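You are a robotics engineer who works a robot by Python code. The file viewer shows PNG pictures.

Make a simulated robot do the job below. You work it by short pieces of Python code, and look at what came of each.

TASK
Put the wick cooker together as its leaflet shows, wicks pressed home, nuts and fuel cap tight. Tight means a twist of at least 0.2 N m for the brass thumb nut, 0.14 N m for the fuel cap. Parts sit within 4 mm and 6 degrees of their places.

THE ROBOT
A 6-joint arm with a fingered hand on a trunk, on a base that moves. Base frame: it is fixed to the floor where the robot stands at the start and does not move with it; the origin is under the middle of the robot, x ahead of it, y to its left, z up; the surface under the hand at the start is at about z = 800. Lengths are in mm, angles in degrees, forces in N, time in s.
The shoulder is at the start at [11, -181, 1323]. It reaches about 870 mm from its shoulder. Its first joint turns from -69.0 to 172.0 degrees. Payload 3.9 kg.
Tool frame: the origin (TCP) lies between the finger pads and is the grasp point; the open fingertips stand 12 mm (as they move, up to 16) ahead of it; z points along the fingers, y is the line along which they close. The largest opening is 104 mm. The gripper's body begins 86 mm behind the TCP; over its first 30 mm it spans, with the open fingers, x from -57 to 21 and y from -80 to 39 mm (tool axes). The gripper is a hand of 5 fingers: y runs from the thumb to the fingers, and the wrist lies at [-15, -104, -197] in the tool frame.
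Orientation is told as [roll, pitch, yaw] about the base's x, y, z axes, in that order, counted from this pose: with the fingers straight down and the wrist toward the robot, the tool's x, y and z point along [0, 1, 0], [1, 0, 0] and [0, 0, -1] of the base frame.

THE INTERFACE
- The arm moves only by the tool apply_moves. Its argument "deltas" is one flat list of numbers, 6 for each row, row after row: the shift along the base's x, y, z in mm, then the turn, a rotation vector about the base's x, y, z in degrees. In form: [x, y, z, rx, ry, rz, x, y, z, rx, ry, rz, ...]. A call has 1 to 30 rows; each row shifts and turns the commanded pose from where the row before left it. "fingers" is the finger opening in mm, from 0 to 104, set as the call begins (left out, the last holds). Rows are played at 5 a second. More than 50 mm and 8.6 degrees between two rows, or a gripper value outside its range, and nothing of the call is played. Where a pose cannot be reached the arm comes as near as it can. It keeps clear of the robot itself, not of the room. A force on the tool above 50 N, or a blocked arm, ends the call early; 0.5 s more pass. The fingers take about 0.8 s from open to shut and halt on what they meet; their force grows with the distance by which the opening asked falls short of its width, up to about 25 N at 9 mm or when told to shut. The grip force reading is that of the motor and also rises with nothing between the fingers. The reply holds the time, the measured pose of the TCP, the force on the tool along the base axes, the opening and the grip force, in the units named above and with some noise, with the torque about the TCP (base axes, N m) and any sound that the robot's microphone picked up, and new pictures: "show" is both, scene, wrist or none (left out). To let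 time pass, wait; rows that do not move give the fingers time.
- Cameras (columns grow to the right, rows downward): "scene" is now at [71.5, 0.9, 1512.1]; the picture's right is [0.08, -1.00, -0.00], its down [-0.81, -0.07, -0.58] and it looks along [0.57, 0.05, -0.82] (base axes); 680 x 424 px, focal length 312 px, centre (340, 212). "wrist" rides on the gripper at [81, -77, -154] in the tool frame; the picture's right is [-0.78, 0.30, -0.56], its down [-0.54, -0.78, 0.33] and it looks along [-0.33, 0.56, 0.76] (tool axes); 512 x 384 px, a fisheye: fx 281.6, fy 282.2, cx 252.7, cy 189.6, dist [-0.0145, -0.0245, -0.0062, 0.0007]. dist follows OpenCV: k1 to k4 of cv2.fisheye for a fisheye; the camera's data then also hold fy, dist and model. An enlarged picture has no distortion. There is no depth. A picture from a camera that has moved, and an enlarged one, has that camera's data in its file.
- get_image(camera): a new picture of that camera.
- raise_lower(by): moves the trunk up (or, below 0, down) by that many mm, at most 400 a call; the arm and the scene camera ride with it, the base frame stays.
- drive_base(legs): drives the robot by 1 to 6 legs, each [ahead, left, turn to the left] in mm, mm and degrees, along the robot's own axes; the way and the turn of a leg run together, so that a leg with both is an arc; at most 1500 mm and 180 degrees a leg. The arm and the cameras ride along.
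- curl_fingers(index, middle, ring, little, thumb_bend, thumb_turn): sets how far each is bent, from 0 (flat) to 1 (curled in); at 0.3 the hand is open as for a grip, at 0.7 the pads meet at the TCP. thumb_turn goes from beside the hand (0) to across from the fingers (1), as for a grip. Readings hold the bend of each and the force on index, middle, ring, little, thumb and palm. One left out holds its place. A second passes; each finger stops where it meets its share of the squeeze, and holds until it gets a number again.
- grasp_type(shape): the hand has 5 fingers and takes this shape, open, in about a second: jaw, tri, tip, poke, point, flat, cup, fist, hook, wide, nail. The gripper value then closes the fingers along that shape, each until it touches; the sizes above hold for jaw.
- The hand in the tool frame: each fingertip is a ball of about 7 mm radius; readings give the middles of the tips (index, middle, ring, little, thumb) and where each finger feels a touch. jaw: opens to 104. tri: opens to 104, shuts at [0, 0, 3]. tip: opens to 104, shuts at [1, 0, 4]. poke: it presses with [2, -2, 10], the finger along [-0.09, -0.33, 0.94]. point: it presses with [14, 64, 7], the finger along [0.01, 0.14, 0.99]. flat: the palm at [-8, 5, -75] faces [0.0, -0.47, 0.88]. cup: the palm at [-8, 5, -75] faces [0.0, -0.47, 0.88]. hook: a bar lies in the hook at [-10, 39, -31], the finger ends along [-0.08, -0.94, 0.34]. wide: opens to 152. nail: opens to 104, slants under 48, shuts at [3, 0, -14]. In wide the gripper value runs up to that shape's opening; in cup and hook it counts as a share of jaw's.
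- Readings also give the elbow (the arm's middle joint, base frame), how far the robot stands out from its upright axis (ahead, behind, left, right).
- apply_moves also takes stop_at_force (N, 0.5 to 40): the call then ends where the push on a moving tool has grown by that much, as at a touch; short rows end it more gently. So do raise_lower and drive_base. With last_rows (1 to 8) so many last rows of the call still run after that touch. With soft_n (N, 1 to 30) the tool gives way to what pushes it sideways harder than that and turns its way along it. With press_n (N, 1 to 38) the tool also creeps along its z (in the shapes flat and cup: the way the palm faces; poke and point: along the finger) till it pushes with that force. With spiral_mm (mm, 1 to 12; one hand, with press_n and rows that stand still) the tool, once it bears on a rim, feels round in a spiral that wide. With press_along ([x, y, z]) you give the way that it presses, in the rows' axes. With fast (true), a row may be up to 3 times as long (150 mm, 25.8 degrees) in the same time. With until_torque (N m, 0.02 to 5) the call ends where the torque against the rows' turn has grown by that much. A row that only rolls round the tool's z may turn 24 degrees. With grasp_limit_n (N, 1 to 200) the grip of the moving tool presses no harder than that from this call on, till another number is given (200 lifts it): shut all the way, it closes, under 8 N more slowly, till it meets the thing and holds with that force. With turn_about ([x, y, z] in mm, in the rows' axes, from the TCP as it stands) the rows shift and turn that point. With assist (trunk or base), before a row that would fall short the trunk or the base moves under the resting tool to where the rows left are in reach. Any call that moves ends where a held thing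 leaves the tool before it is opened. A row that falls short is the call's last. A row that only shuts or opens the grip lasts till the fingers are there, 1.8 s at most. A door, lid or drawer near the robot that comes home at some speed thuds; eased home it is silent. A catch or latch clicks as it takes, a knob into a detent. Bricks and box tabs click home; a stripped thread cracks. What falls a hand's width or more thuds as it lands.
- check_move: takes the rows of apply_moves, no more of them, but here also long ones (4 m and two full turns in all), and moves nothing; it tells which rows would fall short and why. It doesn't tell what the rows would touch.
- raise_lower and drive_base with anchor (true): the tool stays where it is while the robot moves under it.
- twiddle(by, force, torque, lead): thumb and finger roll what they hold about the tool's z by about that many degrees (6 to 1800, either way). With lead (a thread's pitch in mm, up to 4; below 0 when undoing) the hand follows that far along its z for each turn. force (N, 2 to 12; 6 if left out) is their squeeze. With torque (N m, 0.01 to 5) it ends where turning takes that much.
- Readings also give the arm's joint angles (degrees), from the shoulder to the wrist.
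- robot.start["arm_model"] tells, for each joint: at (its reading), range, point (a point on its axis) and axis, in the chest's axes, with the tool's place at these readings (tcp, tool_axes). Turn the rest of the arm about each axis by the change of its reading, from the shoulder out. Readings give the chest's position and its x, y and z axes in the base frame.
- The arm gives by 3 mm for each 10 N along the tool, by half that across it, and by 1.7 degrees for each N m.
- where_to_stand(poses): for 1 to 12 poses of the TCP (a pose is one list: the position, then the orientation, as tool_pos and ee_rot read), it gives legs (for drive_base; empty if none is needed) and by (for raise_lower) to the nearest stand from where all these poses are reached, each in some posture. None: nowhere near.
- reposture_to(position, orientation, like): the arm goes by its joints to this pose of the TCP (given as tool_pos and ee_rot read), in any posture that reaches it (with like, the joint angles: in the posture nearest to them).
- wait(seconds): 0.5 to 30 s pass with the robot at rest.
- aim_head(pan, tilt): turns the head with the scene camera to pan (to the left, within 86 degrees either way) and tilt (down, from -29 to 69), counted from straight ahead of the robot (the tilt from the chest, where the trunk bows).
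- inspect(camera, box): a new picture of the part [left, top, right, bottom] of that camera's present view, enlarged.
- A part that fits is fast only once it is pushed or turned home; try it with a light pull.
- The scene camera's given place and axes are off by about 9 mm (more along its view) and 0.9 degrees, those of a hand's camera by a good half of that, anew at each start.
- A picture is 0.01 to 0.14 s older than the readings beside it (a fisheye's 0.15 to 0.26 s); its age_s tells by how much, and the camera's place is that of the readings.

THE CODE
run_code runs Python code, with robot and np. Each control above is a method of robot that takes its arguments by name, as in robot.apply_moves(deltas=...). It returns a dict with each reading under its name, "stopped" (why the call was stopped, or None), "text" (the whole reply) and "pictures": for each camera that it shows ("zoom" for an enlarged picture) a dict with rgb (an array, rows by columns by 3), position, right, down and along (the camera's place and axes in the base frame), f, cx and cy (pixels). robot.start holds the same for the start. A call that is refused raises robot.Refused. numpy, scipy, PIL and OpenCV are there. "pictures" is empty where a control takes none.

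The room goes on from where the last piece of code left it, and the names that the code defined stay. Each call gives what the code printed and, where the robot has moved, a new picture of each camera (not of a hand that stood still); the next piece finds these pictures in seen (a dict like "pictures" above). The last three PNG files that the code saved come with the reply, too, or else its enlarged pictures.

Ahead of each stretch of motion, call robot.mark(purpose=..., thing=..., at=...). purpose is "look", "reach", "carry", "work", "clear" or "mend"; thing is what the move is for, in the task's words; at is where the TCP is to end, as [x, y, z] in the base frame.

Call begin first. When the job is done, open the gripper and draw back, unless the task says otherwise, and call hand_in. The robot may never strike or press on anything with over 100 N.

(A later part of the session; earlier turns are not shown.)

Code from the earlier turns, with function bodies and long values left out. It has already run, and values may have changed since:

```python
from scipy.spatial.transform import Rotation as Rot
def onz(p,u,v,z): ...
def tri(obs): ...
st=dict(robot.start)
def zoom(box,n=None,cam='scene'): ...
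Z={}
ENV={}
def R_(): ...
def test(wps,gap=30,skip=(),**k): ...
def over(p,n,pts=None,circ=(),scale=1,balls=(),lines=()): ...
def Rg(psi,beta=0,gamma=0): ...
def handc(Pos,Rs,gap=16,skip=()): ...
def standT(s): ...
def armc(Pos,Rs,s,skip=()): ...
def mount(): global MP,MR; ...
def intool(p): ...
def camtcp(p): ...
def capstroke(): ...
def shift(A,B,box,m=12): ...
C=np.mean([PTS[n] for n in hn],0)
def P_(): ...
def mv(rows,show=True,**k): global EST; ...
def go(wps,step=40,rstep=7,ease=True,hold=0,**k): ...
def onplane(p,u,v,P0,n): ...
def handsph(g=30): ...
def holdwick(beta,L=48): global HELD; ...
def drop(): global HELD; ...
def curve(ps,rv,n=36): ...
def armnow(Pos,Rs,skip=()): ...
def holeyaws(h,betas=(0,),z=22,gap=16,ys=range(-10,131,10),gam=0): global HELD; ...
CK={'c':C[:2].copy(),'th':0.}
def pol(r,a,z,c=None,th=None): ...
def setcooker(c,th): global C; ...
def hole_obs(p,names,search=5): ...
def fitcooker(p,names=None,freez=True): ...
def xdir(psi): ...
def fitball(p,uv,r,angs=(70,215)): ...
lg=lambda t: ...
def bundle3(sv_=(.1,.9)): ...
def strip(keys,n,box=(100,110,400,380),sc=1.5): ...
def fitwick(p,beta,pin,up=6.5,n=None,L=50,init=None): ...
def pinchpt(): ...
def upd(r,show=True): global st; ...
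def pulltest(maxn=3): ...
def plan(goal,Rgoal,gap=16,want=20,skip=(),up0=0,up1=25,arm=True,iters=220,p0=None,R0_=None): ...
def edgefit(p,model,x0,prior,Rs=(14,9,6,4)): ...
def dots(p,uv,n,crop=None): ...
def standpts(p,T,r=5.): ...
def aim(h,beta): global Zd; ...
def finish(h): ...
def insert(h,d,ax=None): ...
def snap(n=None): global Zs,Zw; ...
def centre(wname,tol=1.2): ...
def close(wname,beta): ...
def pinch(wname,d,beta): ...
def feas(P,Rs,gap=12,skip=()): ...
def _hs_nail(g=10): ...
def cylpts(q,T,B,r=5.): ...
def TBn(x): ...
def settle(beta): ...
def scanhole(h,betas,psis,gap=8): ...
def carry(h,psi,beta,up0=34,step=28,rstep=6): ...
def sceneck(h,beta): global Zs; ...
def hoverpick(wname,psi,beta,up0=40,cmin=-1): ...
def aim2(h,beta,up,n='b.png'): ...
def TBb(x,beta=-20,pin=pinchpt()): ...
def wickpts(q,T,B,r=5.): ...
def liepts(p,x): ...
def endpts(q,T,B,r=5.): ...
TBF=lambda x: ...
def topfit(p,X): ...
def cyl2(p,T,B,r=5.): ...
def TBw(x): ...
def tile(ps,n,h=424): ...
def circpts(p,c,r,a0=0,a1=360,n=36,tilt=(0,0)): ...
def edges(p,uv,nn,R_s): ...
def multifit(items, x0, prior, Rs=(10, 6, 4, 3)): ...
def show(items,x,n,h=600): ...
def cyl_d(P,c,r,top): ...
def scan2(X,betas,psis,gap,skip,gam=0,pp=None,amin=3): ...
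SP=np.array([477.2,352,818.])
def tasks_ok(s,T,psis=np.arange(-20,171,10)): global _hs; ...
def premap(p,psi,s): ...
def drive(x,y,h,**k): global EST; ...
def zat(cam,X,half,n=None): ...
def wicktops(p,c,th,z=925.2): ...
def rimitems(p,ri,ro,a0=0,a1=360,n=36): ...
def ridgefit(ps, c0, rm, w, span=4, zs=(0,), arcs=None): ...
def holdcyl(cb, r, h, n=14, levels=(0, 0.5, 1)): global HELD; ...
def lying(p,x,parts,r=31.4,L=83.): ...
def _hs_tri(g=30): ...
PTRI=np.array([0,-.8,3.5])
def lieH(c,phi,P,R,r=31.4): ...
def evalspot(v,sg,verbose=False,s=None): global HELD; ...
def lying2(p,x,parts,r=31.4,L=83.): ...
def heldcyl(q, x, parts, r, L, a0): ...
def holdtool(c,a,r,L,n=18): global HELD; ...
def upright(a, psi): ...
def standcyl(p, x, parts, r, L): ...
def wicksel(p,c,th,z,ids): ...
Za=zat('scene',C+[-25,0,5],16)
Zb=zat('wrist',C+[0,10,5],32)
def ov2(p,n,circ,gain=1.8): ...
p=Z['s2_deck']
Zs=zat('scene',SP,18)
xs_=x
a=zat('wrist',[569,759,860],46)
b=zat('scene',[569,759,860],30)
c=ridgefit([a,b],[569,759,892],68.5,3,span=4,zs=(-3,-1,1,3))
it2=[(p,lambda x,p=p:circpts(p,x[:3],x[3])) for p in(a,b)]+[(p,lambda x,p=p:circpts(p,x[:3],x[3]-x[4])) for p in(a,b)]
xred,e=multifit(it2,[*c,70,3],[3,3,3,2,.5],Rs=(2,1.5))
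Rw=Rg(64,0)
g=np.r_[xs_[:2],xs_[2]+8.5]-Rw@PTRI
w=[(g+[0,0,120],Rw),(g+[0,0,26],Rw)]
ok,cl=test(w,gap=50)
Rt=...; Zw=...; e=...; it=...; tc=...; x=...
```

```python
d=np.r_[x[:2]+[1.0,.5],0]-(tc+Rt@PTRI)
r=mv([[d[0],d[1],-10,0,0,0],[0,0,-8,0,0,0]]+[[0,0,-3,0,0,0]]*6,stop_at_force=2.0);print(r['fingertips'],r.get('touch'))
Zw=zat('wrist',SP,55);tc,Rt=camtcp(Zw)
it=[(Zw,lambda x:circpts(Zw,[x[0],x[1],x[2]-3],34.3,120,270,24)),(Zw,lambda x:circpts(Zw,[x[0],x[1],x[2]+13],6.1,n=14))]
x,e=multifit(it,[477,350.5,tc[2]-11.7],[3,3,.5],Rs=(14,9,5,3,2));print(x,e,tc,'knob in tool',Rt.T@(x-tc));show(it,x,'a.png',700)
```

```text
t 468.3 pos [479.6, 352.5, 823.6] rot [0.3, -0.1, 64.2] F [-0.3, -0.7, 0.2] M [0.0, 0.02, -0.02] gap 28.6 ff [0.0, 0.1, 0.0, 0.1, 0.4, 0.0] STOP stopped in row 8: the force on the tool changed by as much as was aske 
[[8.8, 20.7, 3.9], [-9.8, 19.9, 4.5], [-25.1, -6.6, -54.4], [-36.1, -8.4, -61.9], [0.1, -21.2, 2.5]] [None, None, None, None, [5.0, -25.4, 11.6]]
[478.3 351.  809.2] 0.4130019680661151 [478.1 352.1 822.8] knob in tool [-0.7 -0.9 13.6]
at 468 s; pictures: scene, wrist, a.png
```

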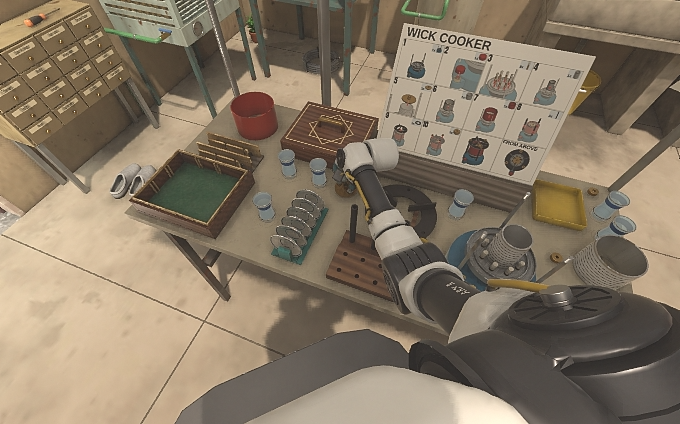

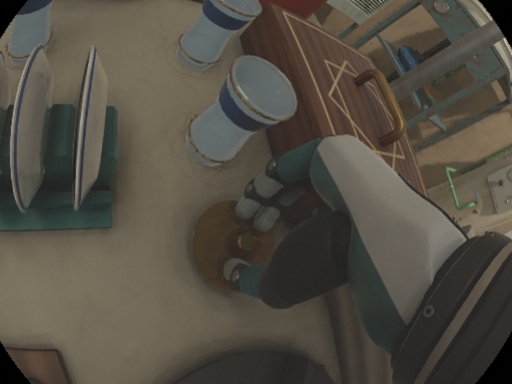

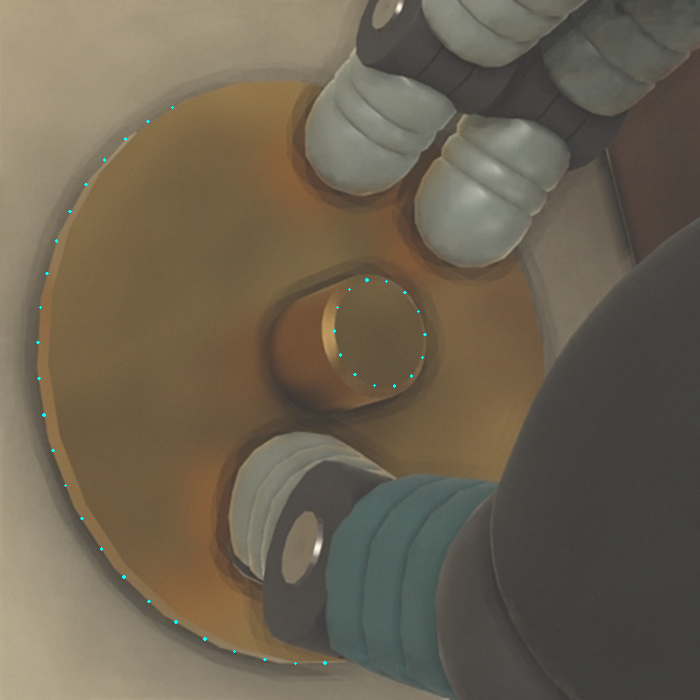

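```python
r=mv(np.zeros((4,6)),fingers=0,grasp_limit_n=8);print(r['fingertips'],r.get('touch'))
SB=[190,190,300,300];Z0=zoom(SB,None,'wrist')
t=r.get('touch')
if t and t[0] and t[1] and t[4]:
    robot.mark(purpose='carry',thing='spreader',at=[413.5,-77.,1000.])
    r=mv([[0,0,4,0,0,0],[0,0,7,0,0,0],[0,0,4,0,0,0],[0]*6,[0]*6,[0]*6]);print(r['fingertips'],r.get('touch'))
Z1=zoom(SB,None,'wrist');tile([Z0,Z1],'a.png',700);print(shift(Z0['rgb'],Z1['rgb'],(200,200,320,290),20))
```

```text
t 470.4 pos [479.3, 352.8, 823.8] rot [0.3, -0.1, 64.2] F [-0.12, -0.27, 0.54] M [-0.02, 0.04, 0.02] gap 5.7 ff [2.4, 3.0, 0.0, 0.0, 6.0, 0.1]  
[[8.9, 10.5, 3.9], [-9.1, 9.0, 3.9], [-25.1, -6.3, -62.7], [-35.4, -6.8, -68.2], [0.4, -12.5, 3.6]] [[5.3, 5.4, 4.4], [-4.9, 5.9, 4.5], None, None, [1.0, -7.1, 3.6]]
t 471.8 pos [476.9, 351.9, 838.2] rot [0.3, -0.1, 64.2] F [-0.34, 0.12, -0.68] M [0.0, 0.0, 0.02] gap 4.4 ff [3.7, 3.9, 0.1, 0.0, 7.9, 0.1]  
[[8.7, 8.2, 4.0], [-9.1, 9.0, 3.9], [-25.1, -3.9, -65.0], [-37.1, -6.0, -70.2], [-0.4, -10.6, 3.1]] [[6.3, 5.0, 3.6], [-5.4, 6.4, 2.9], None, None, [1.3, -5.7, 4.6]]
(np.float64(-0.73), np.float64(-2.14), 0.86)
at 472 s; pictures: scene, wrist, a.png
```

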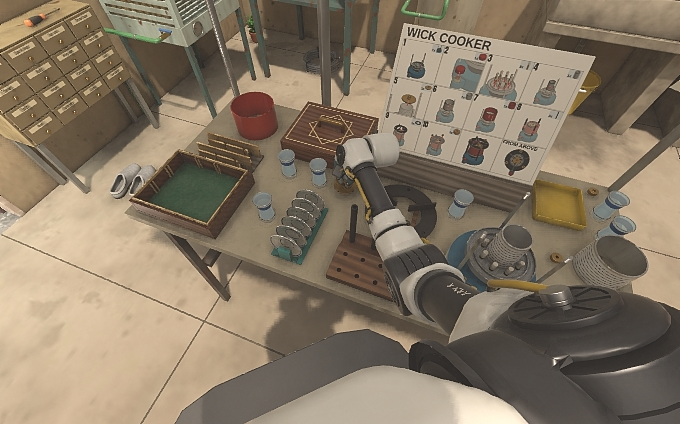

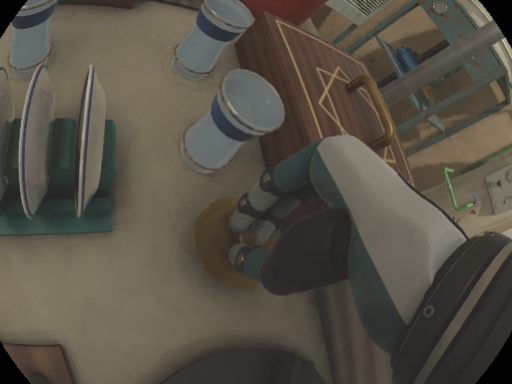

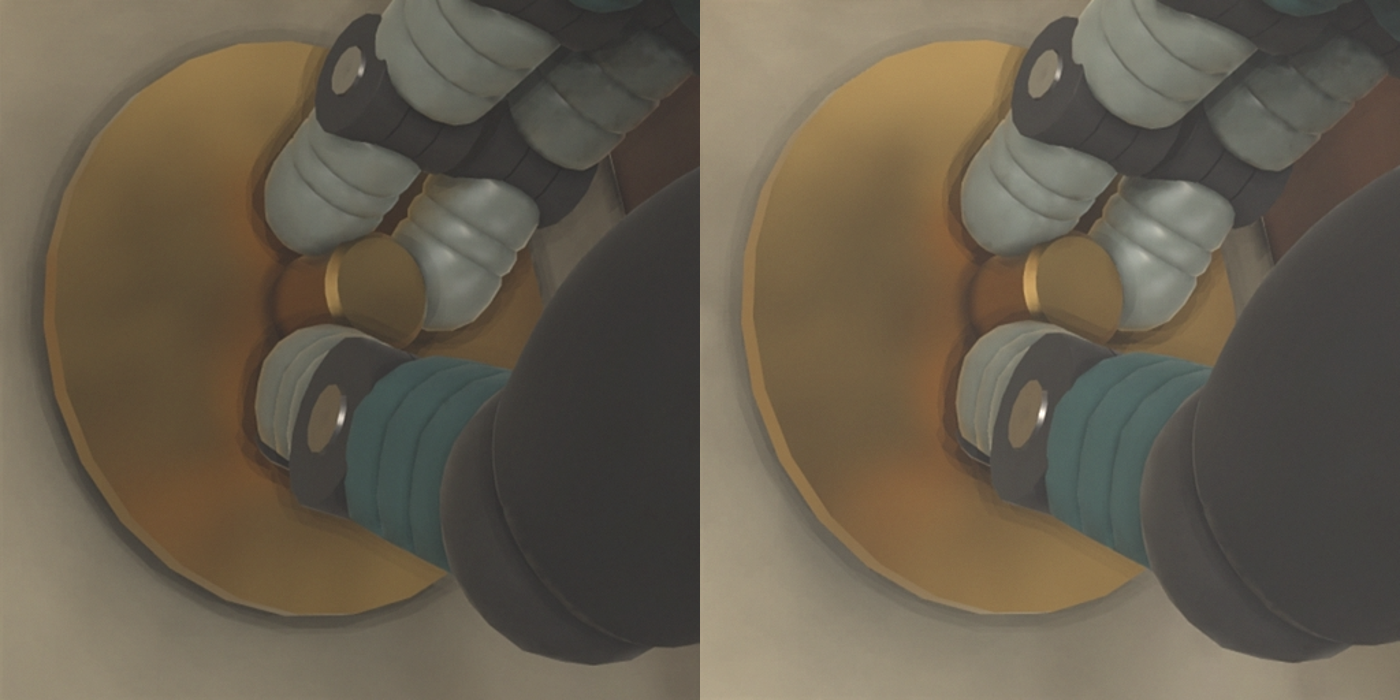

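```python
ENV.pop('spreader',None);t=np.linspace(0,2*np.pi,16,endpoint=False);HELD=np.r_[np.c_[31*np.cos(t),31*np.sin(t),0*t+14,0*t+4],np.c_[22*np.cos(t),22*np.sin(t),0*t+18,0*t+5]]
a=Z['s4_outer'];b=zat('scene',[562,-328,850],52);c_=Z['w3_deck']
c=ridgefit([a,b,c_],[562,-328,884],53,3,span=5,zs=(-3,0,3));best=[]
for rm in(52,53,54,55,56): 
    cc=ridgefit([a,c_],c,rm,3,span=2,zs=(-2,0,2));it=[(p,lambda x,p=p:circpts(p,x[:3],x[3])) for p in(a,c_)]+[(p,lambda x,p=p:circpts(p,x[:3],x[3]-x[4])) for p in(a,c_)]
    x,e=multifit(it,[*cc,rm+1.5,3],[3,3,3,2,.3],Rs=(2,1.5));best.append((e,x));print(rm,x,e)
xo=min(best,key=lambda t:t[0])[1];show(it,xo,'a.png',600);over(b,'b.png',{},scale=2)
```

```text
52 [ 569.8 -323.1  883.3   54.     2.8] 0.7632165399978068
53 [ 567.3 -320.9  887.6   55.     3.3] 0.496721850294589
54 [ 567.3 -321.   887.6   55.     3.3] 0.5734305231543995
55 [ 566.2 -322.2  888.4   56.2    2.9] 0.8630291357745196
56 [ 567.2 -323.6  887.6   57.4    3.8] 0.8686192234452264
at 472 s; pictures: a.png, b.png
```

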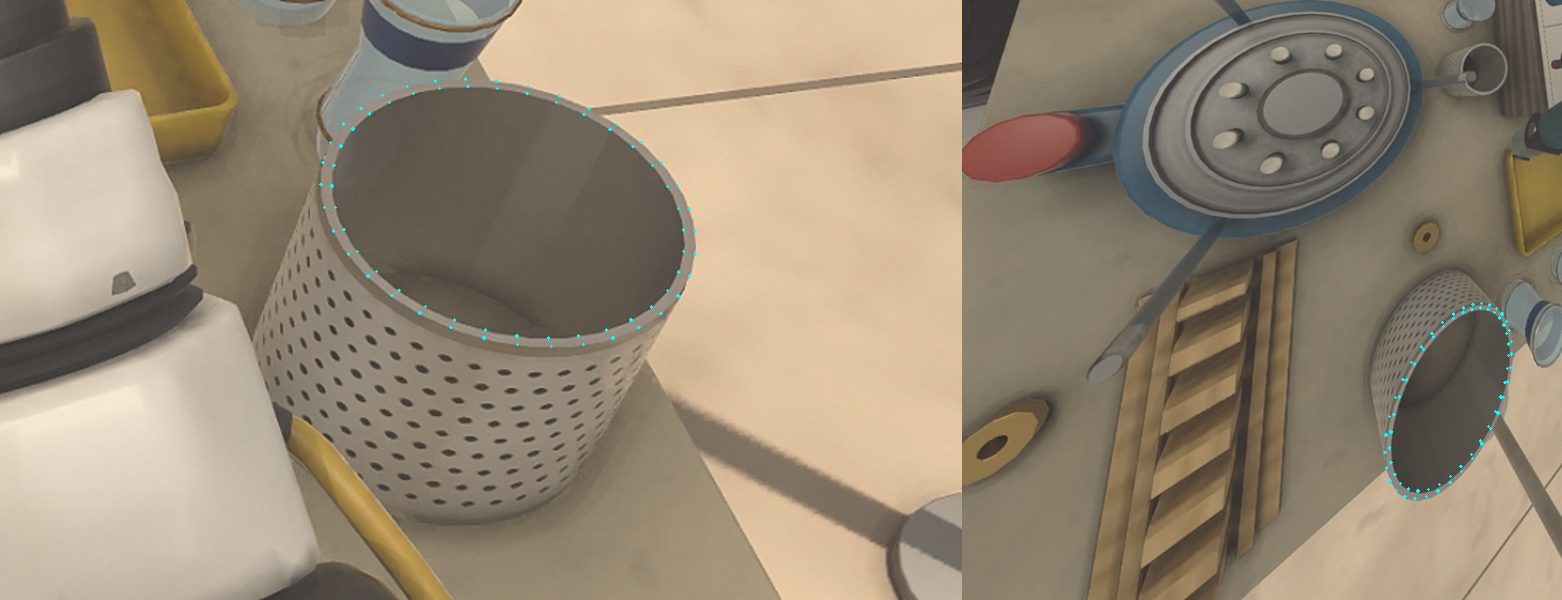

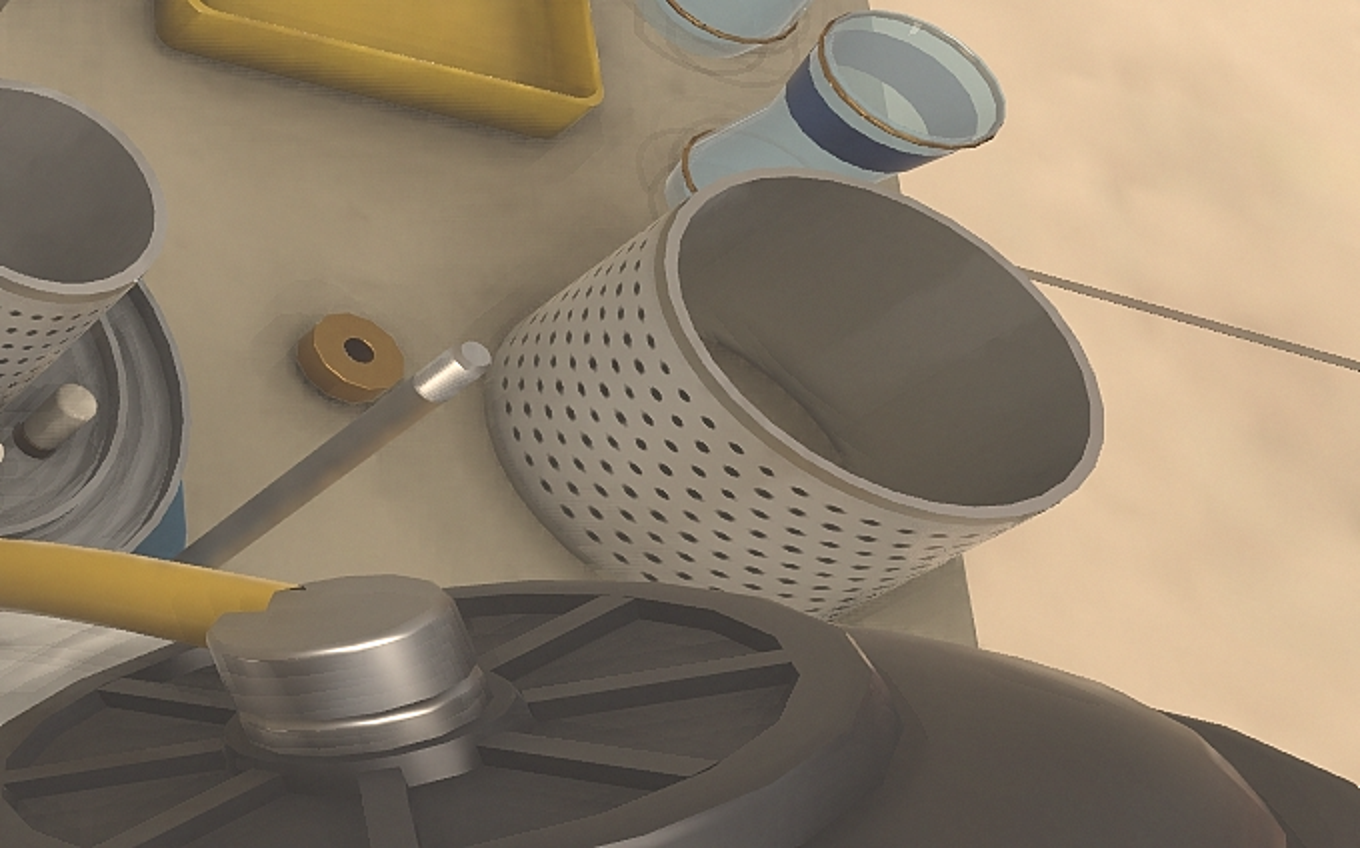

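```python
def _hs_wide(g=130):
    S=[]
    def chain(pts,n=3):
        for a,b in zip(pts[:-1],pts[1:]):
            for t in np.linspace(0,1,n,endpoint=False): S.append(np.array(a)*(1-t)+np.array(b)*t)
        S.append(np.array(pts[-1],float))
    zt=np.interp(g,[100,130,152],[3,-4,-13])
    for x,xk,dz,dy in((6,10,0,0),(-11,-10,1,0),(-28,-29,-3,0),(-43,-47,-20,-3)):
        y=g/2+7.5+dy;chain([(x,y,zt+dz,7.5),(x,g*.40+19+dy,zt+dz-15,8),(x*.5+xk*.5,32+g*.22+dy,-33+dz*.5,9),(xk,27,-73,11)])
    chain([(0,-g/2-8,zt-1,9),(0,-g*.42-16,zt-14,10),(0,-34-g*.15,-42,15),(0,-35,-80,17)])
    for x in(6,-10,-26,-41): chain([(x,15,-88,17),(x,-10,-100,17),(x,-35,-112,17)],2)
    S+=[[-15,-58,-135,36],[-15,-78,-163,45],[-15,-104,-197,52],[81,-77,-154,28],[70,-88,-175,25],[40,-95,-185,22]]
    return np.array(S,float)
ENV['outer']=(np.array([567.,-321]),55,888)
gl=onz(b,912/2,78/2,881);print(gl);ENV['glass4']=(gl[:2],25,882);ENV['glass5']=(onz(b,740/2,15/2,803)[:2],25,882);print(ENV['glass5'])
H0=HELD;drop();PW=np.array([-3,0,-2.])
HC={};T=[('opick',[567,-321,862],(0,),128,('outer',),PW,_hs_wide,(0,230)),('oplace',[*C[:2],964],(0,),124,('inner',),PW,_hs_wide,(0,130)),('splace',[*C[:2],997],(0,),26,('inner',),PTRI,_hs_tri,(0,70))]
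res=[]
for x in(-200,-150,-100,-50):
  for y in(-20,40,100):
    for h in(-5,5,15,25):
      for dz in(0,30):
        o=tasks_ok((x,y,h,dz),T);res.append(((x,y,h,dz),[len(v) for v in o],o))
print({k:[(int(l[0]),int(l[2])) for l in v] for k,v in HC.items()});HELD=H0
for r in sorted(res,key=lambda r:-min(r[1])*100-sum(r[1]))[:16]: print(r[0],r[1],[[p[0] for p in v] for v in r[2]])
```

```text
[ 677.4 -329.2  881. ]
(array([ 764.1, -325. ]), 25, 882)
{('opick',): [(-20, 8), (-10, 6), (0, 6), (40, 6), (50, 17), (60, 30), (70, 40), (80, 46), (90, 45), (100, 44), (110, 44), (120, 45), (130, 46), (140, 35), (150, 24), (160, 13), (170, 6)], ('oplace',): [(-20, 22), (-10, 11), (10, 6), (20, 5), (60, 10), (80, 6), (90, 15), (100, 22), (110, 11), (130, 6), (140, 5)], ('splace',): [(-20, 37), (-10, 34), (0, 33), (10, 31), (20, 29), (30, 30), (40, 33), (50, 35), (60, 33), (70, 32), (80, 33), (90, 35), (100, 37), (110, 34), (120, 33), (130, 31), (140, 29), (150, 30), (160, 33), (170, 35)]}
(-150, 40, 25, 30) [3, 7, 13] [[-20, -10, 0], [-10, 10, 20, 60, 80, 90, 100], [-20, -10, 0, 10, 20, 30, 40, 50, 60, 70, 80, 90, 100]]
(-150, -20, 25, 30) [3, 6, 12] [[-20, -10, 0], [-10, 10, 20, 60, 80, 90], [-20, -10, 0, 10, 20, 30, 40, 50, 60, 70, 80, 90]]
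(-100, 100, 15, 30) [3, 5, 12] [[-20, -10, 0], [10, 20, 60, 80, 90], [-20, -10, 0, 10, 20, 30, 40, 50, 60, 70, 80, 90]]
(-150, 40, 25, 0) [3, 5, 11] [[-20, -10, 0], [10, 20, 60, 80, 90], [0, 10, 20, 30, 40, 50, 60, 70, 80, 90, 100]]
(-100, 100, 15, 0) [3, 3, 9] [[-20, -10, 0], [60, 80, 90], [10, 20, 30, 40, 50, 60, 70, 80, 90]]
(-100, 40, 15, 30) [3, 3, 8] [[-20, -10, 0], [20, 60, 80], [10, 20, 30, 40, 50, 60, 70, 80]]
(-150, -20, 25, 0) [3, 2, 12] [[-20, -10, 0], [60, 80], [-20, -10, 0, 10, 20, 30, 40, 50, 60, 70, 80, 90]]
(-100, -20, 25, 30) [2, 4, 9] [[-20, -10], [60, 80, 90, 100], [10, 20, 40, 50, 60, 70, 80, 90, 100]]
(-50, 40, 15, 30) [5, 2, 3] [[-20, -10, 0, 40, 50], [80, 90], [70, 80, 90]]
(-150, -20, 15, 0) [3, 1, 6] [[-20, -10, 0], [20], [10, 20, 30, 40, 50, 60]]
(-50, 100, 5, 30) [3, 1, 6] [[-20, -10, 0], [60], [20, 30, 40, 50, 60, 70]]
(-100, -20, 25, 0) [1, 3, 5] [[-20], [60, 80, 90], [60, 70, 80, 90, 100]]
(-100, 40, 15, 0) [3, 1, 5] [[-20, -10, 0], [60], [30, 40, 50, 60, 70]]
(-50, 40, 15, 0) [5, 1, 2] [[-20, -10, 0, 40, 50], [80], [70, 80]]
(-50, 100, 15, 30) [1, 2, 3] [[-20], [90, 100], [80, 90, 100]]
(-50, 100, 15, 0) [1, 2, 2] [[-20], [90, 100], [90, 100]]
at 472 s; pictures: none, as the robot has not moved
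```

```python
drop();HC={};T=[('opick',[567,-321,860],(-15,),128,('outer',),PW,_hs_wide,(0,230)),('oplace',[*C[:2],962],(-15,),124,('inner',),PW,_hs_wide,(0,130)),('splace',[*C[:2],997],(0,),26,('inner',),PTRI,_hs_tri,(0,70))]
res=[]
for x in(-150,-120,-90,-60):
  for y in(-30,10,50):
    for h in(10,18,26):
      for dz in(0,30):
        o=tasks_ok((x,y,h,dz),T);res.append(((x,y,h,dz),[len([p for p in o[0] if 60<=p[0]<=130]),len([p for p in o[1] if 90<=p[0]<=100]),len(o[2])],o))
print({k:[(int(l[0]),int(l[2])) for l in v] for k,v in HC.items()});HELD=H0
for r in sorted(res,key=lambda r:-min(r[1])*100-sum(r[1]))[:10]: print(r[0],r[1],[[p[0] for p in v] for v in r[2]])
for s in((-90,10,18,0),(-60,10,18,0),(-90,10,26,0)):
    P=np.array([[567,-321,862],[567,-321,1000],[413,-78,1095],[413,-78,965],[413,-78,1000],[413,-78,1070]]);Rs=np.array([Rg(80,-15)]*2+[Rg(98,-15)]*2+[Rg(70,0)]*2)
    ok,d,Q,b=armc(P,Rs,s);print(s,ok,d.round(),Q[:,[1,3,5]].round().tolist())
```

```text
{('opick',): [(-20, 7), (-10, 6), (0, 6), (30, 7), (40, 14), (50, 25), (60, 38), (70, 46), (80, 42), (90, 40), (100, 41), (110, 43), (120, 45), (130, 48), (140, 36), (150, 24), (160, 14), (170, 6)], ('oplace',): [(-20, 15), (-10, 8), (10, 6), (50, 10), (60, 10), (90, 11), (100, 15), (110, 8), (130, 6), (170, 10)], ('splace',): [(-20, 37), (-10, 34), (0, 33), (10, 31), (20, 29), (30, 30), (40, 33), (50, 35), (60, 33), (70, 32), (80, 33), (90, 35), (100, 37), (110, 34), (120, 33), (130, 31), (140, 29), (150, 30), (160, 33), (170, 35)]}
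(-90, 10, 18, 0) [2, 2, 5] [[-10, 0, 30, 40, 50, 60, 70], [90, 100, 110], [40, 50, 60, 70, 80]]
(-150, -30, 26, 0) [1, 2, 12] [[-10, 0, 30, 40, 60], [50, 60, 90, 100, 110], [-20, -10, 0, 10, 20, 30, 40, 50, 60, 70, 80, 90]]
(-120, 10, 18, 0) [1, 2, 8] [[0, 30, 40, 50, 60], [60, 90, 100], [0, 10, 20, 30, 40, 50, 60, 70]]
(-90, 10, 18, 30) [1, 2, 7] [[-10, 0, 30, 40, 50, 60], [90, 100, 110], [20, 30, 40, 50, 60, 70, 80]]
(-120, -30, 18, 30) [1, 1, 5] [[-10, 0, 30, 40, 50, 60], [60, 90], [30, 40, 50, 60, 70]]
(-90, -30, 18, 30) [2, 1, 4] [[-10, 0, 30, 40, 50, 60, 70], [90], [40, 50, 60, 70]]
(-60, 50, 10, 30) [1, 1, 5] [[0, 30, 40, 50, 60], [90], [30, 40, 50, 60, 70]]
(-150, 10, 26, 30) [0, 2, 13] [[0], [-20, -10, 10, 50, 60, 90, 100, 110], [-20, -10, 0, 10, 20, 30, 40, 50, 60, 70, 80, 90, 100]]
(-150, -30, 26, 30) [0, 2, 12] [[-10, 0, 30, 40, 50], [50, 60, 90, 100, 110], [-20, -10, 0, 10, 20, 30, 40, 50, 60, 70, 80, 90]]
(-120, 10, 26, 30) [0, 1, 13] [[-10, 0], [100, 110, 130], [-20, -10, 0, 10, 20, 30, 40, 50, 60, 70, 80, 90, 100]]
(-90, 10, 18, 0) [False  True  True  True  True  True] [143. 202. 158.  98. 116. 141.] [[37.0, 21.0, -73.0], [46.0, 61.0, -88.0], [34.0, 122.0, -103.0], [26.0, 113.0, -94.0], [26.0, 116.0, -97.0], [30.0, 120.0, -104.0]]
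(-60, 10, 18, 0) [ True  True False  True  True  True] [142. 223. 165.  98. 115. 143.] [[41.0, 50.0, -75.0], [52.0, 74.0, -83.0], [39.0, 128.0, -99.0], [28.0, 120.0, -92.0], [28.0, 123.0, -96.0], [33.0, 127.0, -102.0]]
(-90, 10, 26, 0) [ True False False  True  True False] [142. 240. 222.  96. 129. 193.] [[48.0, 42.0, -72.0], [63.0, 69.0, -75.0], [69.0, 127.0, -71.0], [48.0, 119.0, -74.0], [50.0, 122.0, -76.0], [60.0, 126.0, -76.0]]
at 472 s; pictures: none, as the robot has not moved
```

```python
s=(-90,10,18);p,psi=premap([425,-68,1078],55,s);print(p,psi)
w=plan(p,Rg(psi,0),gap=10,up0=70,up1=0,iters=300,want=30);ok,cl=test(w,gap=10,step=30,rstep=5)
def sweep(s,P,R,n=12):
    x0,y0,h0=st['robot x, y, heading'];out=[]
    for t in np.linspace(0,1,n):
        ss=(x0+(s[0]-x0)*t,y0+(s[1]-y0)*t,h0+(s[2]-h0)*t,0);Rz=Rot.from_euler('z',ss[2]-h0,degrees=True).as_matrix();Pp=Rz@(P-[x0,y0,0])+[ss[0],ss[1],0]
        out.append((round(handc(Pp[None],(Rz@R)[None],st['finger_gap'])[0]),round(armc(Pp[None],(Rz@R)[None],ss)[1][0])))
    return out
print(sweep(s,p,Rg(psi,0)))
if ok and cl>8:
    r=go(w,step=30,rstep=5,hold=1);Z2=zoom(SB,None,'wrist');print(r.get('touch'),shift(Z1['rgb'],Z2['rgb'],(200,200,320,290),20))
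```

```text
[ 352.8  286.9 1078. ] 90.0
plan [([479.0, 352.0, 909.0], [0.0, -0.0, 64.0]), ([468.0, 338.0, 945.0], [0.0, -0.0, 71.0]), ([376.0, 297.0, 1051.0], [0.0, -0.0, 90.0]), ([353.0, 287.0, 1078.0], [0.0, 0.0, 90.0])]
12 rows; every row is in reach ; clear [(21, 'glass1', 'hand6'), (24, 'glass1', 'hand66'), (25, 'wbox', 'hand16'), (28, 'sauc3', 'hand64')] q [  24.   21.    0.  122.   45. -107.  -11.]
[(98, 68), (97, 67), (100, 68), (100, 69), (102, 74), (102, 81), (92, 93), (70, 108), (55, 107), (48, 109), (50, 116), (50, 127)]
t 475.2 pos [352.3, 287.7, 1077.5] rot [-0.2, 0.3, 89.7] F [-0.1, -0.2, -0.2] M [-0.02, -0.01, -0.01] gap 4.5 ff [4.5, 4.5, 0.0, 0.0, 7.6, 0.0]  
[[5.9, 4.7, 4.4], [-5.5, 5.4, 3.6], None, None, [0.9, -6.0, 3.2]] (np.float64(1.85), np.float64(0.13), 0.82)
at 475 s; pictures: scene, wrist, 942_zoom.png
```

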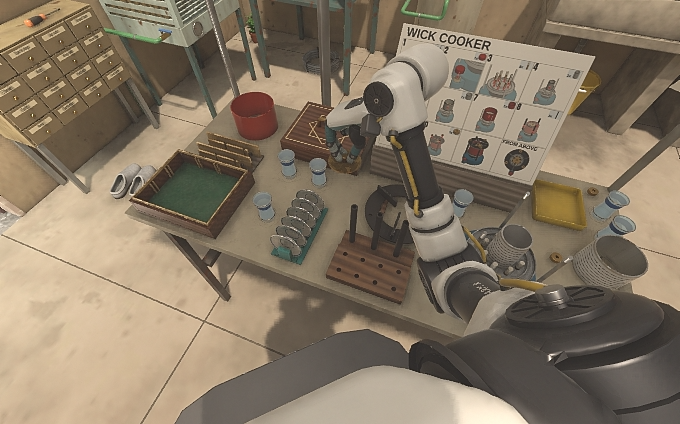

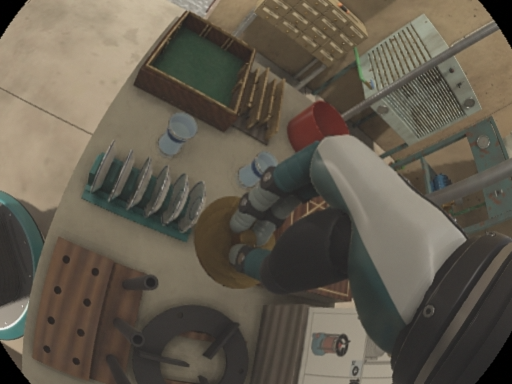

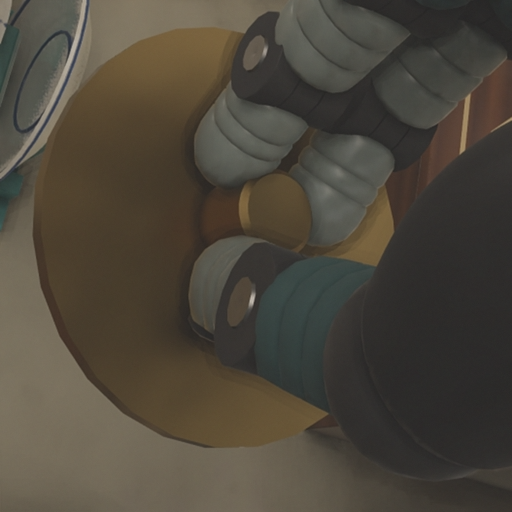

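```python
r=drive(*s);r=upd(robot.wait(seconds=.6));EST=np.array(r['tool_pos']);print(r.get('touch'))
Zw=zat('wrist',C+[0,0,110],95);Zs=zat('scene',C+[0,0,110],44);tile([Zs,Zw],'a.png',700)
```

```text
t 477.8 pos [427.0, -62.4, 1078.0] rot [-0.2, 0.3, 55.2] F [-0.2, 0.4, -1.7] M [0.02, -0.02, 0.0] gap 5.2 ff [4.6, 5.2, 0.1, 0.1, 7.5, 0.0]  
base [-87.6, 11.2, 18.0]
t 478.4 pos [427.5, -61.7, 1077.8] rot [-0.2, 0.3, 55.2] F [0.2, -0.3, -0.79] M [0.02, -0.01, 0.0] gap 5.2 ff [4.6, 5.2, 0.1, 0.1, 7.6, 0.1]  
[[6.7, 5.6, 3.9], [-5.0, 5.8, 4.3], None, None, [0.6, -6.8, 4.3]]
at 478 s; pictures: scene, wrist, a.png
```

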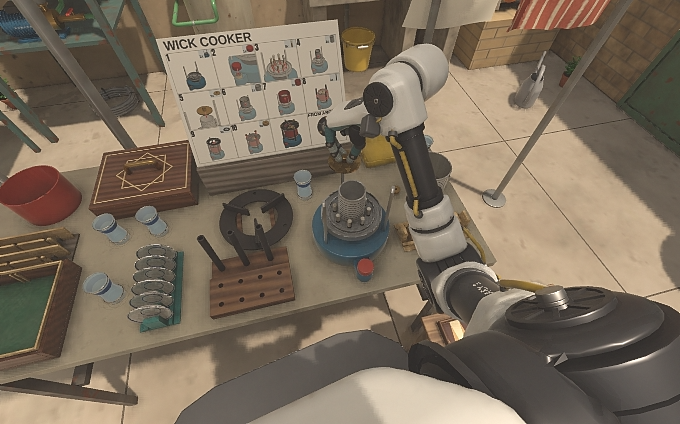

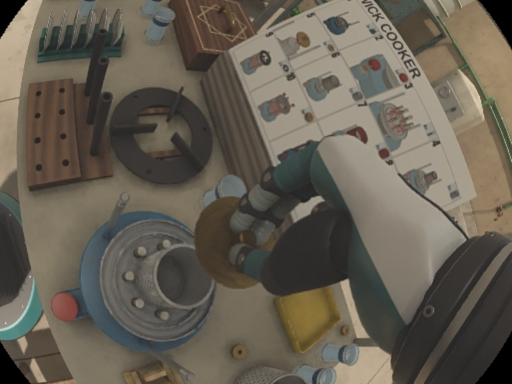

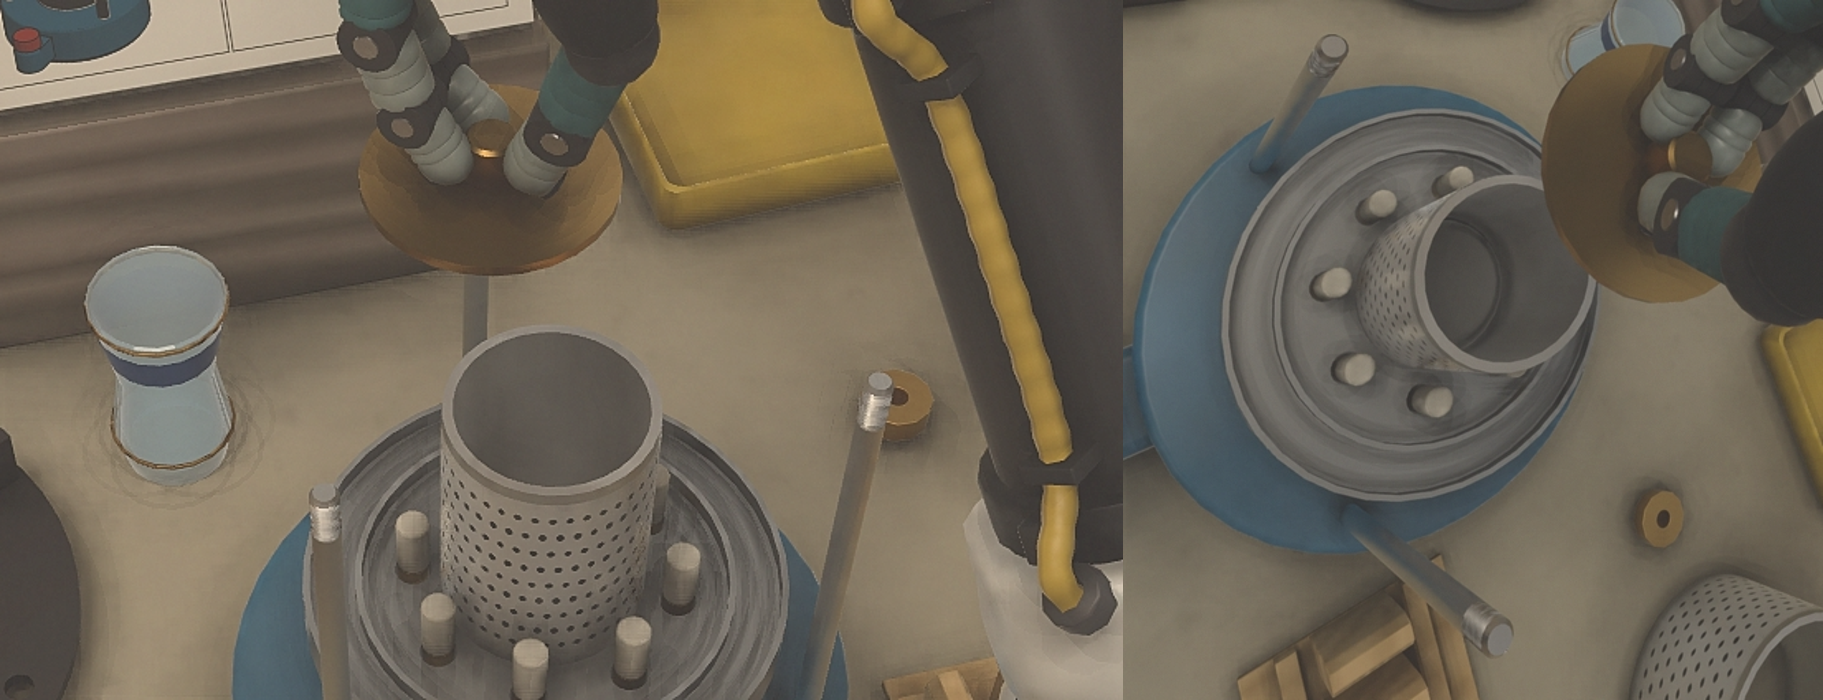

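```python
c=ridgefit([Zs,Zw],[413.5,-77,985],29.8,3.1,span=3,zs=(-2,-1,0,1,2),arcs=[(0,360),(90,300)]);it=rimitems(Zs,28.3,31.2)+rimitems(Zw,28.3,31.2,90,300)
xr,e=multifit(it,c,[3,3,3],Rs=(2.5,2));print('rim',xr,e)
cw,e1=multifit([(Zw,lambda x:wicksel(Zw,x[:2],x[2],925.2,(3,4,5,6)))],[*CK['c'],10],[4,4,1],Rs=(7,4,3,2));cs,e2=multifit([(Zs,lambda x:wicksel(Zs,x[:2],x[2],925.2,(2,3,4,5,6)))],[*CK['c'],10],[4,4,1],Rs=(7,4,3,2));print(cw,cs)
print('wicks both',multifit([(Zw,lambda x:wicksel(Zw,x[:2],x[2],x[3],(3,4,5,6))),(Zs,lambda x:wicksel(Zs,x[:2],x[2],x[3],(2,3,4,5,6)))],[*CK['c'],10,925.2],[4,4,1,3],Rs=(7,4,3,2)))
print('rods',tri([(Zs,325*424/700,494*424/700),(Zw,(1332-1123)*512/700,47*512/700)]),tri([(Zs,880*424/700,383*424/700),(Zw,(1497-1123)*512/700,638*512/700)]))
def discitems(Zw,Zs):
    tl=lambda x:np.radians(x[3:5])
    return [(Zw,lambda x:circpts(Zw,np.array(x[:3])-[0,0,3],34.3,125,255,14,tl(x))),(Zw,lambda x:circpts(Zw,x[:3],34.3,85,110,4,tl(x))),(Zs,lambda x:circpts(Zs,np.array(x[:3])-[0,0,3],34.3,100,235,14,tl(x))),(Zs,lambda x:circpts(Zs,x[:3],34.3,-100,-40,6,tl(x))),(Zs,lambda x:circpts(Zs,x[:3],34.3,55,80,4,tl(x)))]
it2=discitems(Zw,Zs);xd,e=multifit(it2,[*(P_()+R_()@[0,.5,12.5]),0,0],[3,3,3,2,2],Rs=(8,5,3,2));print('disc',xd,e,R_().T@(xd[:3]-P_()))
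show([(p,lambda _,m=m:m(xr)) for p,m in it]+[(p,lambda _,m=m:m(xd)) for p,m in it2],xd,'a.png',700)
```

```text
rim [415.  -76.3 983.9] 0.3280078806240144
[412.9 -77.    9.9] [412.8 -77.2  10. ]
wicks both (array([412.9, -77.1,  10. , 925.3]), np.float64(0.332202203711258))
rods (array([ 357.6,  -11.3, 1025.6]), array([0.6, 0.6])) (array([ 383.7, -158.5, 1024.9]), array([0., 0.]))
disc [ 428.8  -58.4 1064.4   -2.4    0.8] 0.4672839817571663 [ 0.9  3.5 13.4]
at 478 s; pictures: a.png
```

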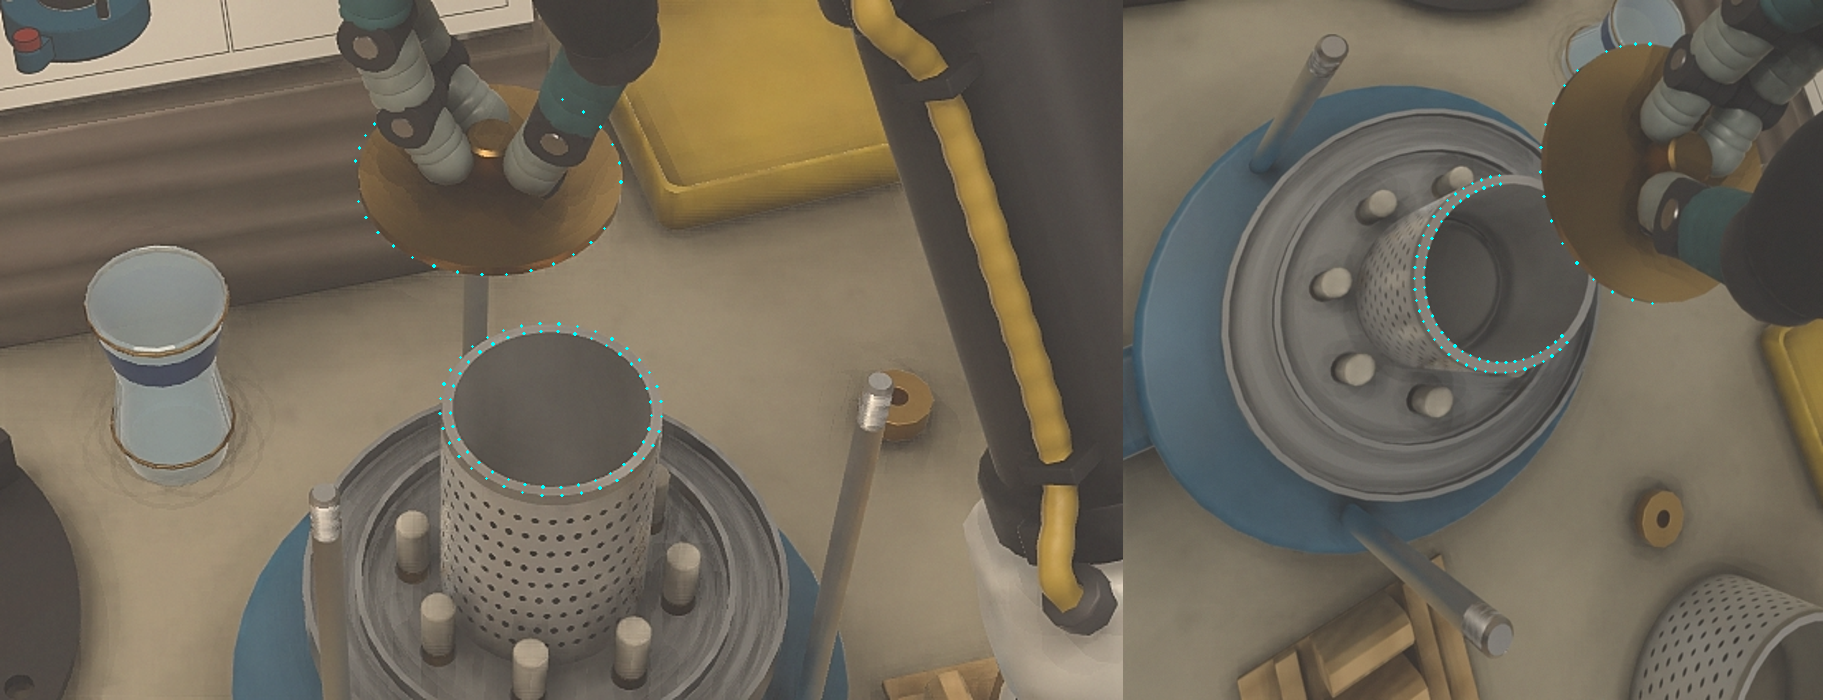

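```python
Rw=Rot.from_rotvec([-.6,-1.7,0],degrees=True).as_matrix()@R_();dT=R_().T@(xd[:3]-P_());g=np.r_[xr[:2],1003]-Rw@dT
w=[(g+[0,0,14],Rw),(g,Rw)];ok,cl=test(w,gap=10,step=25)
r=go(w,step=25,hold=3)
Zw=zat('wrist',C+[0,0,90],80);Zs=zat('scene',C+[0,0,80],30)
it2=discitems(Zw,Zs);xd,e=multifit(it2,[*(P_()+R_()@dT),0,0],[3,3,3,2,2],Rs=(6,4,3,2));print('disc',xd,e,R_().T@(xd[:3]-P_()))
it=[(Zw,lambda x:standcyl(Zw,x,[('side',1,40,72),('side',-1,40,72)],31.2,83)),(Zs,lambda x:standcyl(Zs,x,[('side',1,40,80),('side',-1,40,80),('arc',83,-60,60)],31.2,83))]
x,e=multifit(it,[414.2,-76.6,900.9,.6,.2],[2,2,.3,.3,.3],Rs=(4,3,2));print(x,e,'top',x[:2]+83*np.radians(x[3:]))
show([(p,lambda _,m=m:m(x)) for p,m in it]+[(p,lambda _,m=m:m(xd)) for p,m in it2],xd,'a.png',700)
```

```text
4 rows; every row is in reach ; clear [(7, 'inner', 'hand80'), (41, 'rodR', 'hand40'), (45, 'rodB', 'hand70'), (46, 'rodR', 'hand75')] q [ 13.  24.   0. 123.  43. -96. -16.]
t 479.8 pos [414.0, -80.0, 1016.1] rot [-1.7, -0.3, 55.1] F [0.03, -0.14, -0.84] M [0.0, -0.03, -0.01] gap 5.2 ff [4.0, 4.3, 0.0, 0.0, 5.8, 0.0]  
disc [ 413.4  -77.2 1004.1   -0.9   -0.1] 0.4247393133484321 [ 2.1  1.9 12. ]
[411.7 -76.6 901.    1.9   0.1] 0.3616673511361067 top [414.4 -76.4]
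at 480 s; pictures: scene, wrist, a.png
```

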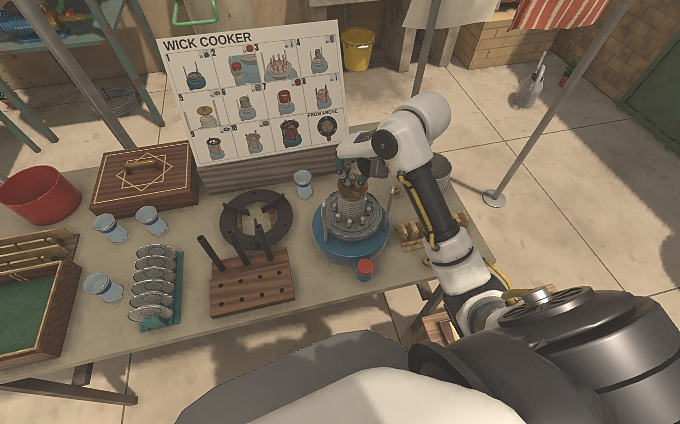

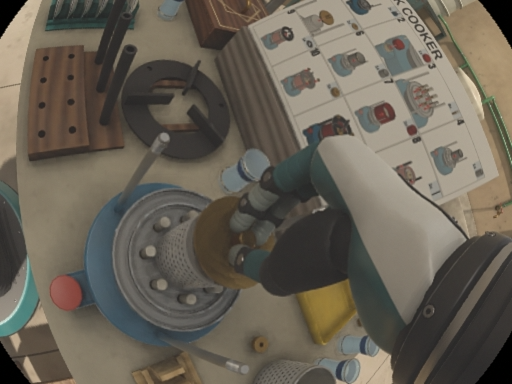

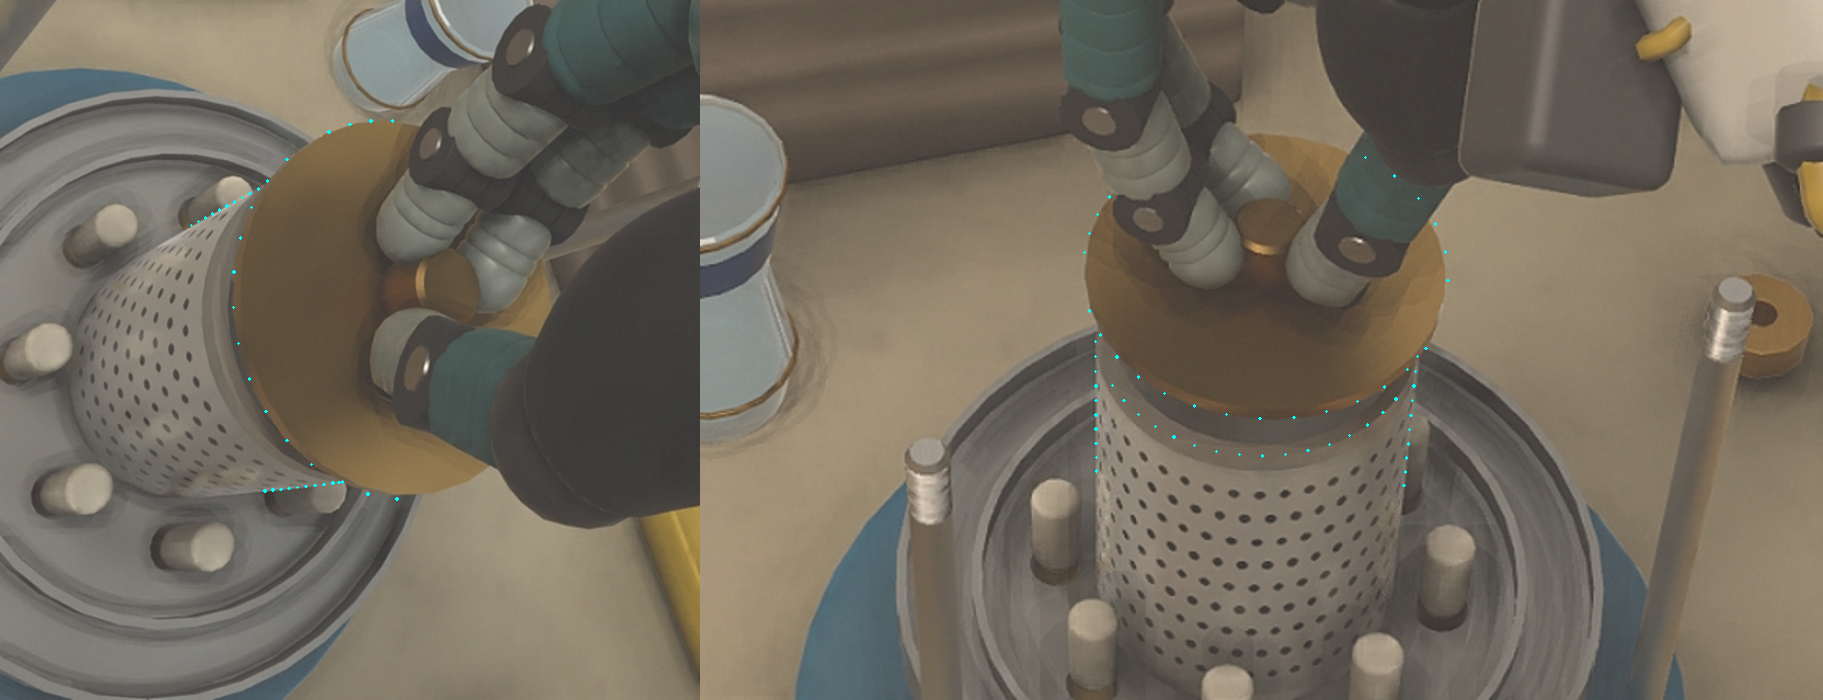

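```python
robot.mark(purpose='work',thing='spreader',at=[float(v) for v in P_()+[1.2,.8,-18]])
z0_=P_()[2];r=mv([[1.2,.8,-4,0,0,0]]+[[0,0,-3,0,0,0]]*7,stop_at_force=3.0);print('dropped',z0_-P_()[2],r.get('touch'))
if z0_-P_()[2]>14:
    r=mv(np.zeros((5,6)),press_n=9,press_along=[0,0,-1],soft_n=1.5);print('dropped',z0_-P_()[2],r.get('touch'))
Zw=zat('wrist',C+[0,0,80],80);Zs=zat('scene',C+[0,0,60],30)
it2=discitems(Zw,Zs);xd,e=multifit(it2,[*(P_()+R_()@[2,1.9,12]),0,0],[3,3,3,2,2],Rs=(6,4,3,2));print('disc',xd,e);show(it2,xd,'a.png',700)
```

```text
t 481.8 pos [414.2, -78.0, 1001.0] rot [-1.7, -0.3, 55.1] F [-0.5, -0.5, 0.2] M [-0.02, 0.03, -0.01] gap 5.3 ff [3.6, 3.5, 0.0, 0.1, 6.4, 0.0] STOP stopped in row 7: the force on the tool changed by as much as was aske 
dropped 15.224243082348949 [[5.8, 5.2, 3.8], [-5.6, 5.1, 3.7], None, None, [1.5, -6.9, 3.6]]
t 482.9 pos [415.2, -79.5, 999.2] rot [-1.9, -0.4, 55.1] F [-0.95, -0.79, 6.77] M [-0.11, 0.08, 0.02] gap 5.6 ff [4.4, 5.9, 0.0, 0.1, 14.7, 0.1]  
dropped 17.024243082348903 [[6.2, 5.9, 3.9], [-5.3, 5.9, 6.3], None, None, [1.7, -10.4, 7.0]]
disc [417.7 -76.9 983.9  -1.3   0.8] 0.41642314718527074
at 483 s; pictures: scene, wrist, a.png
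```

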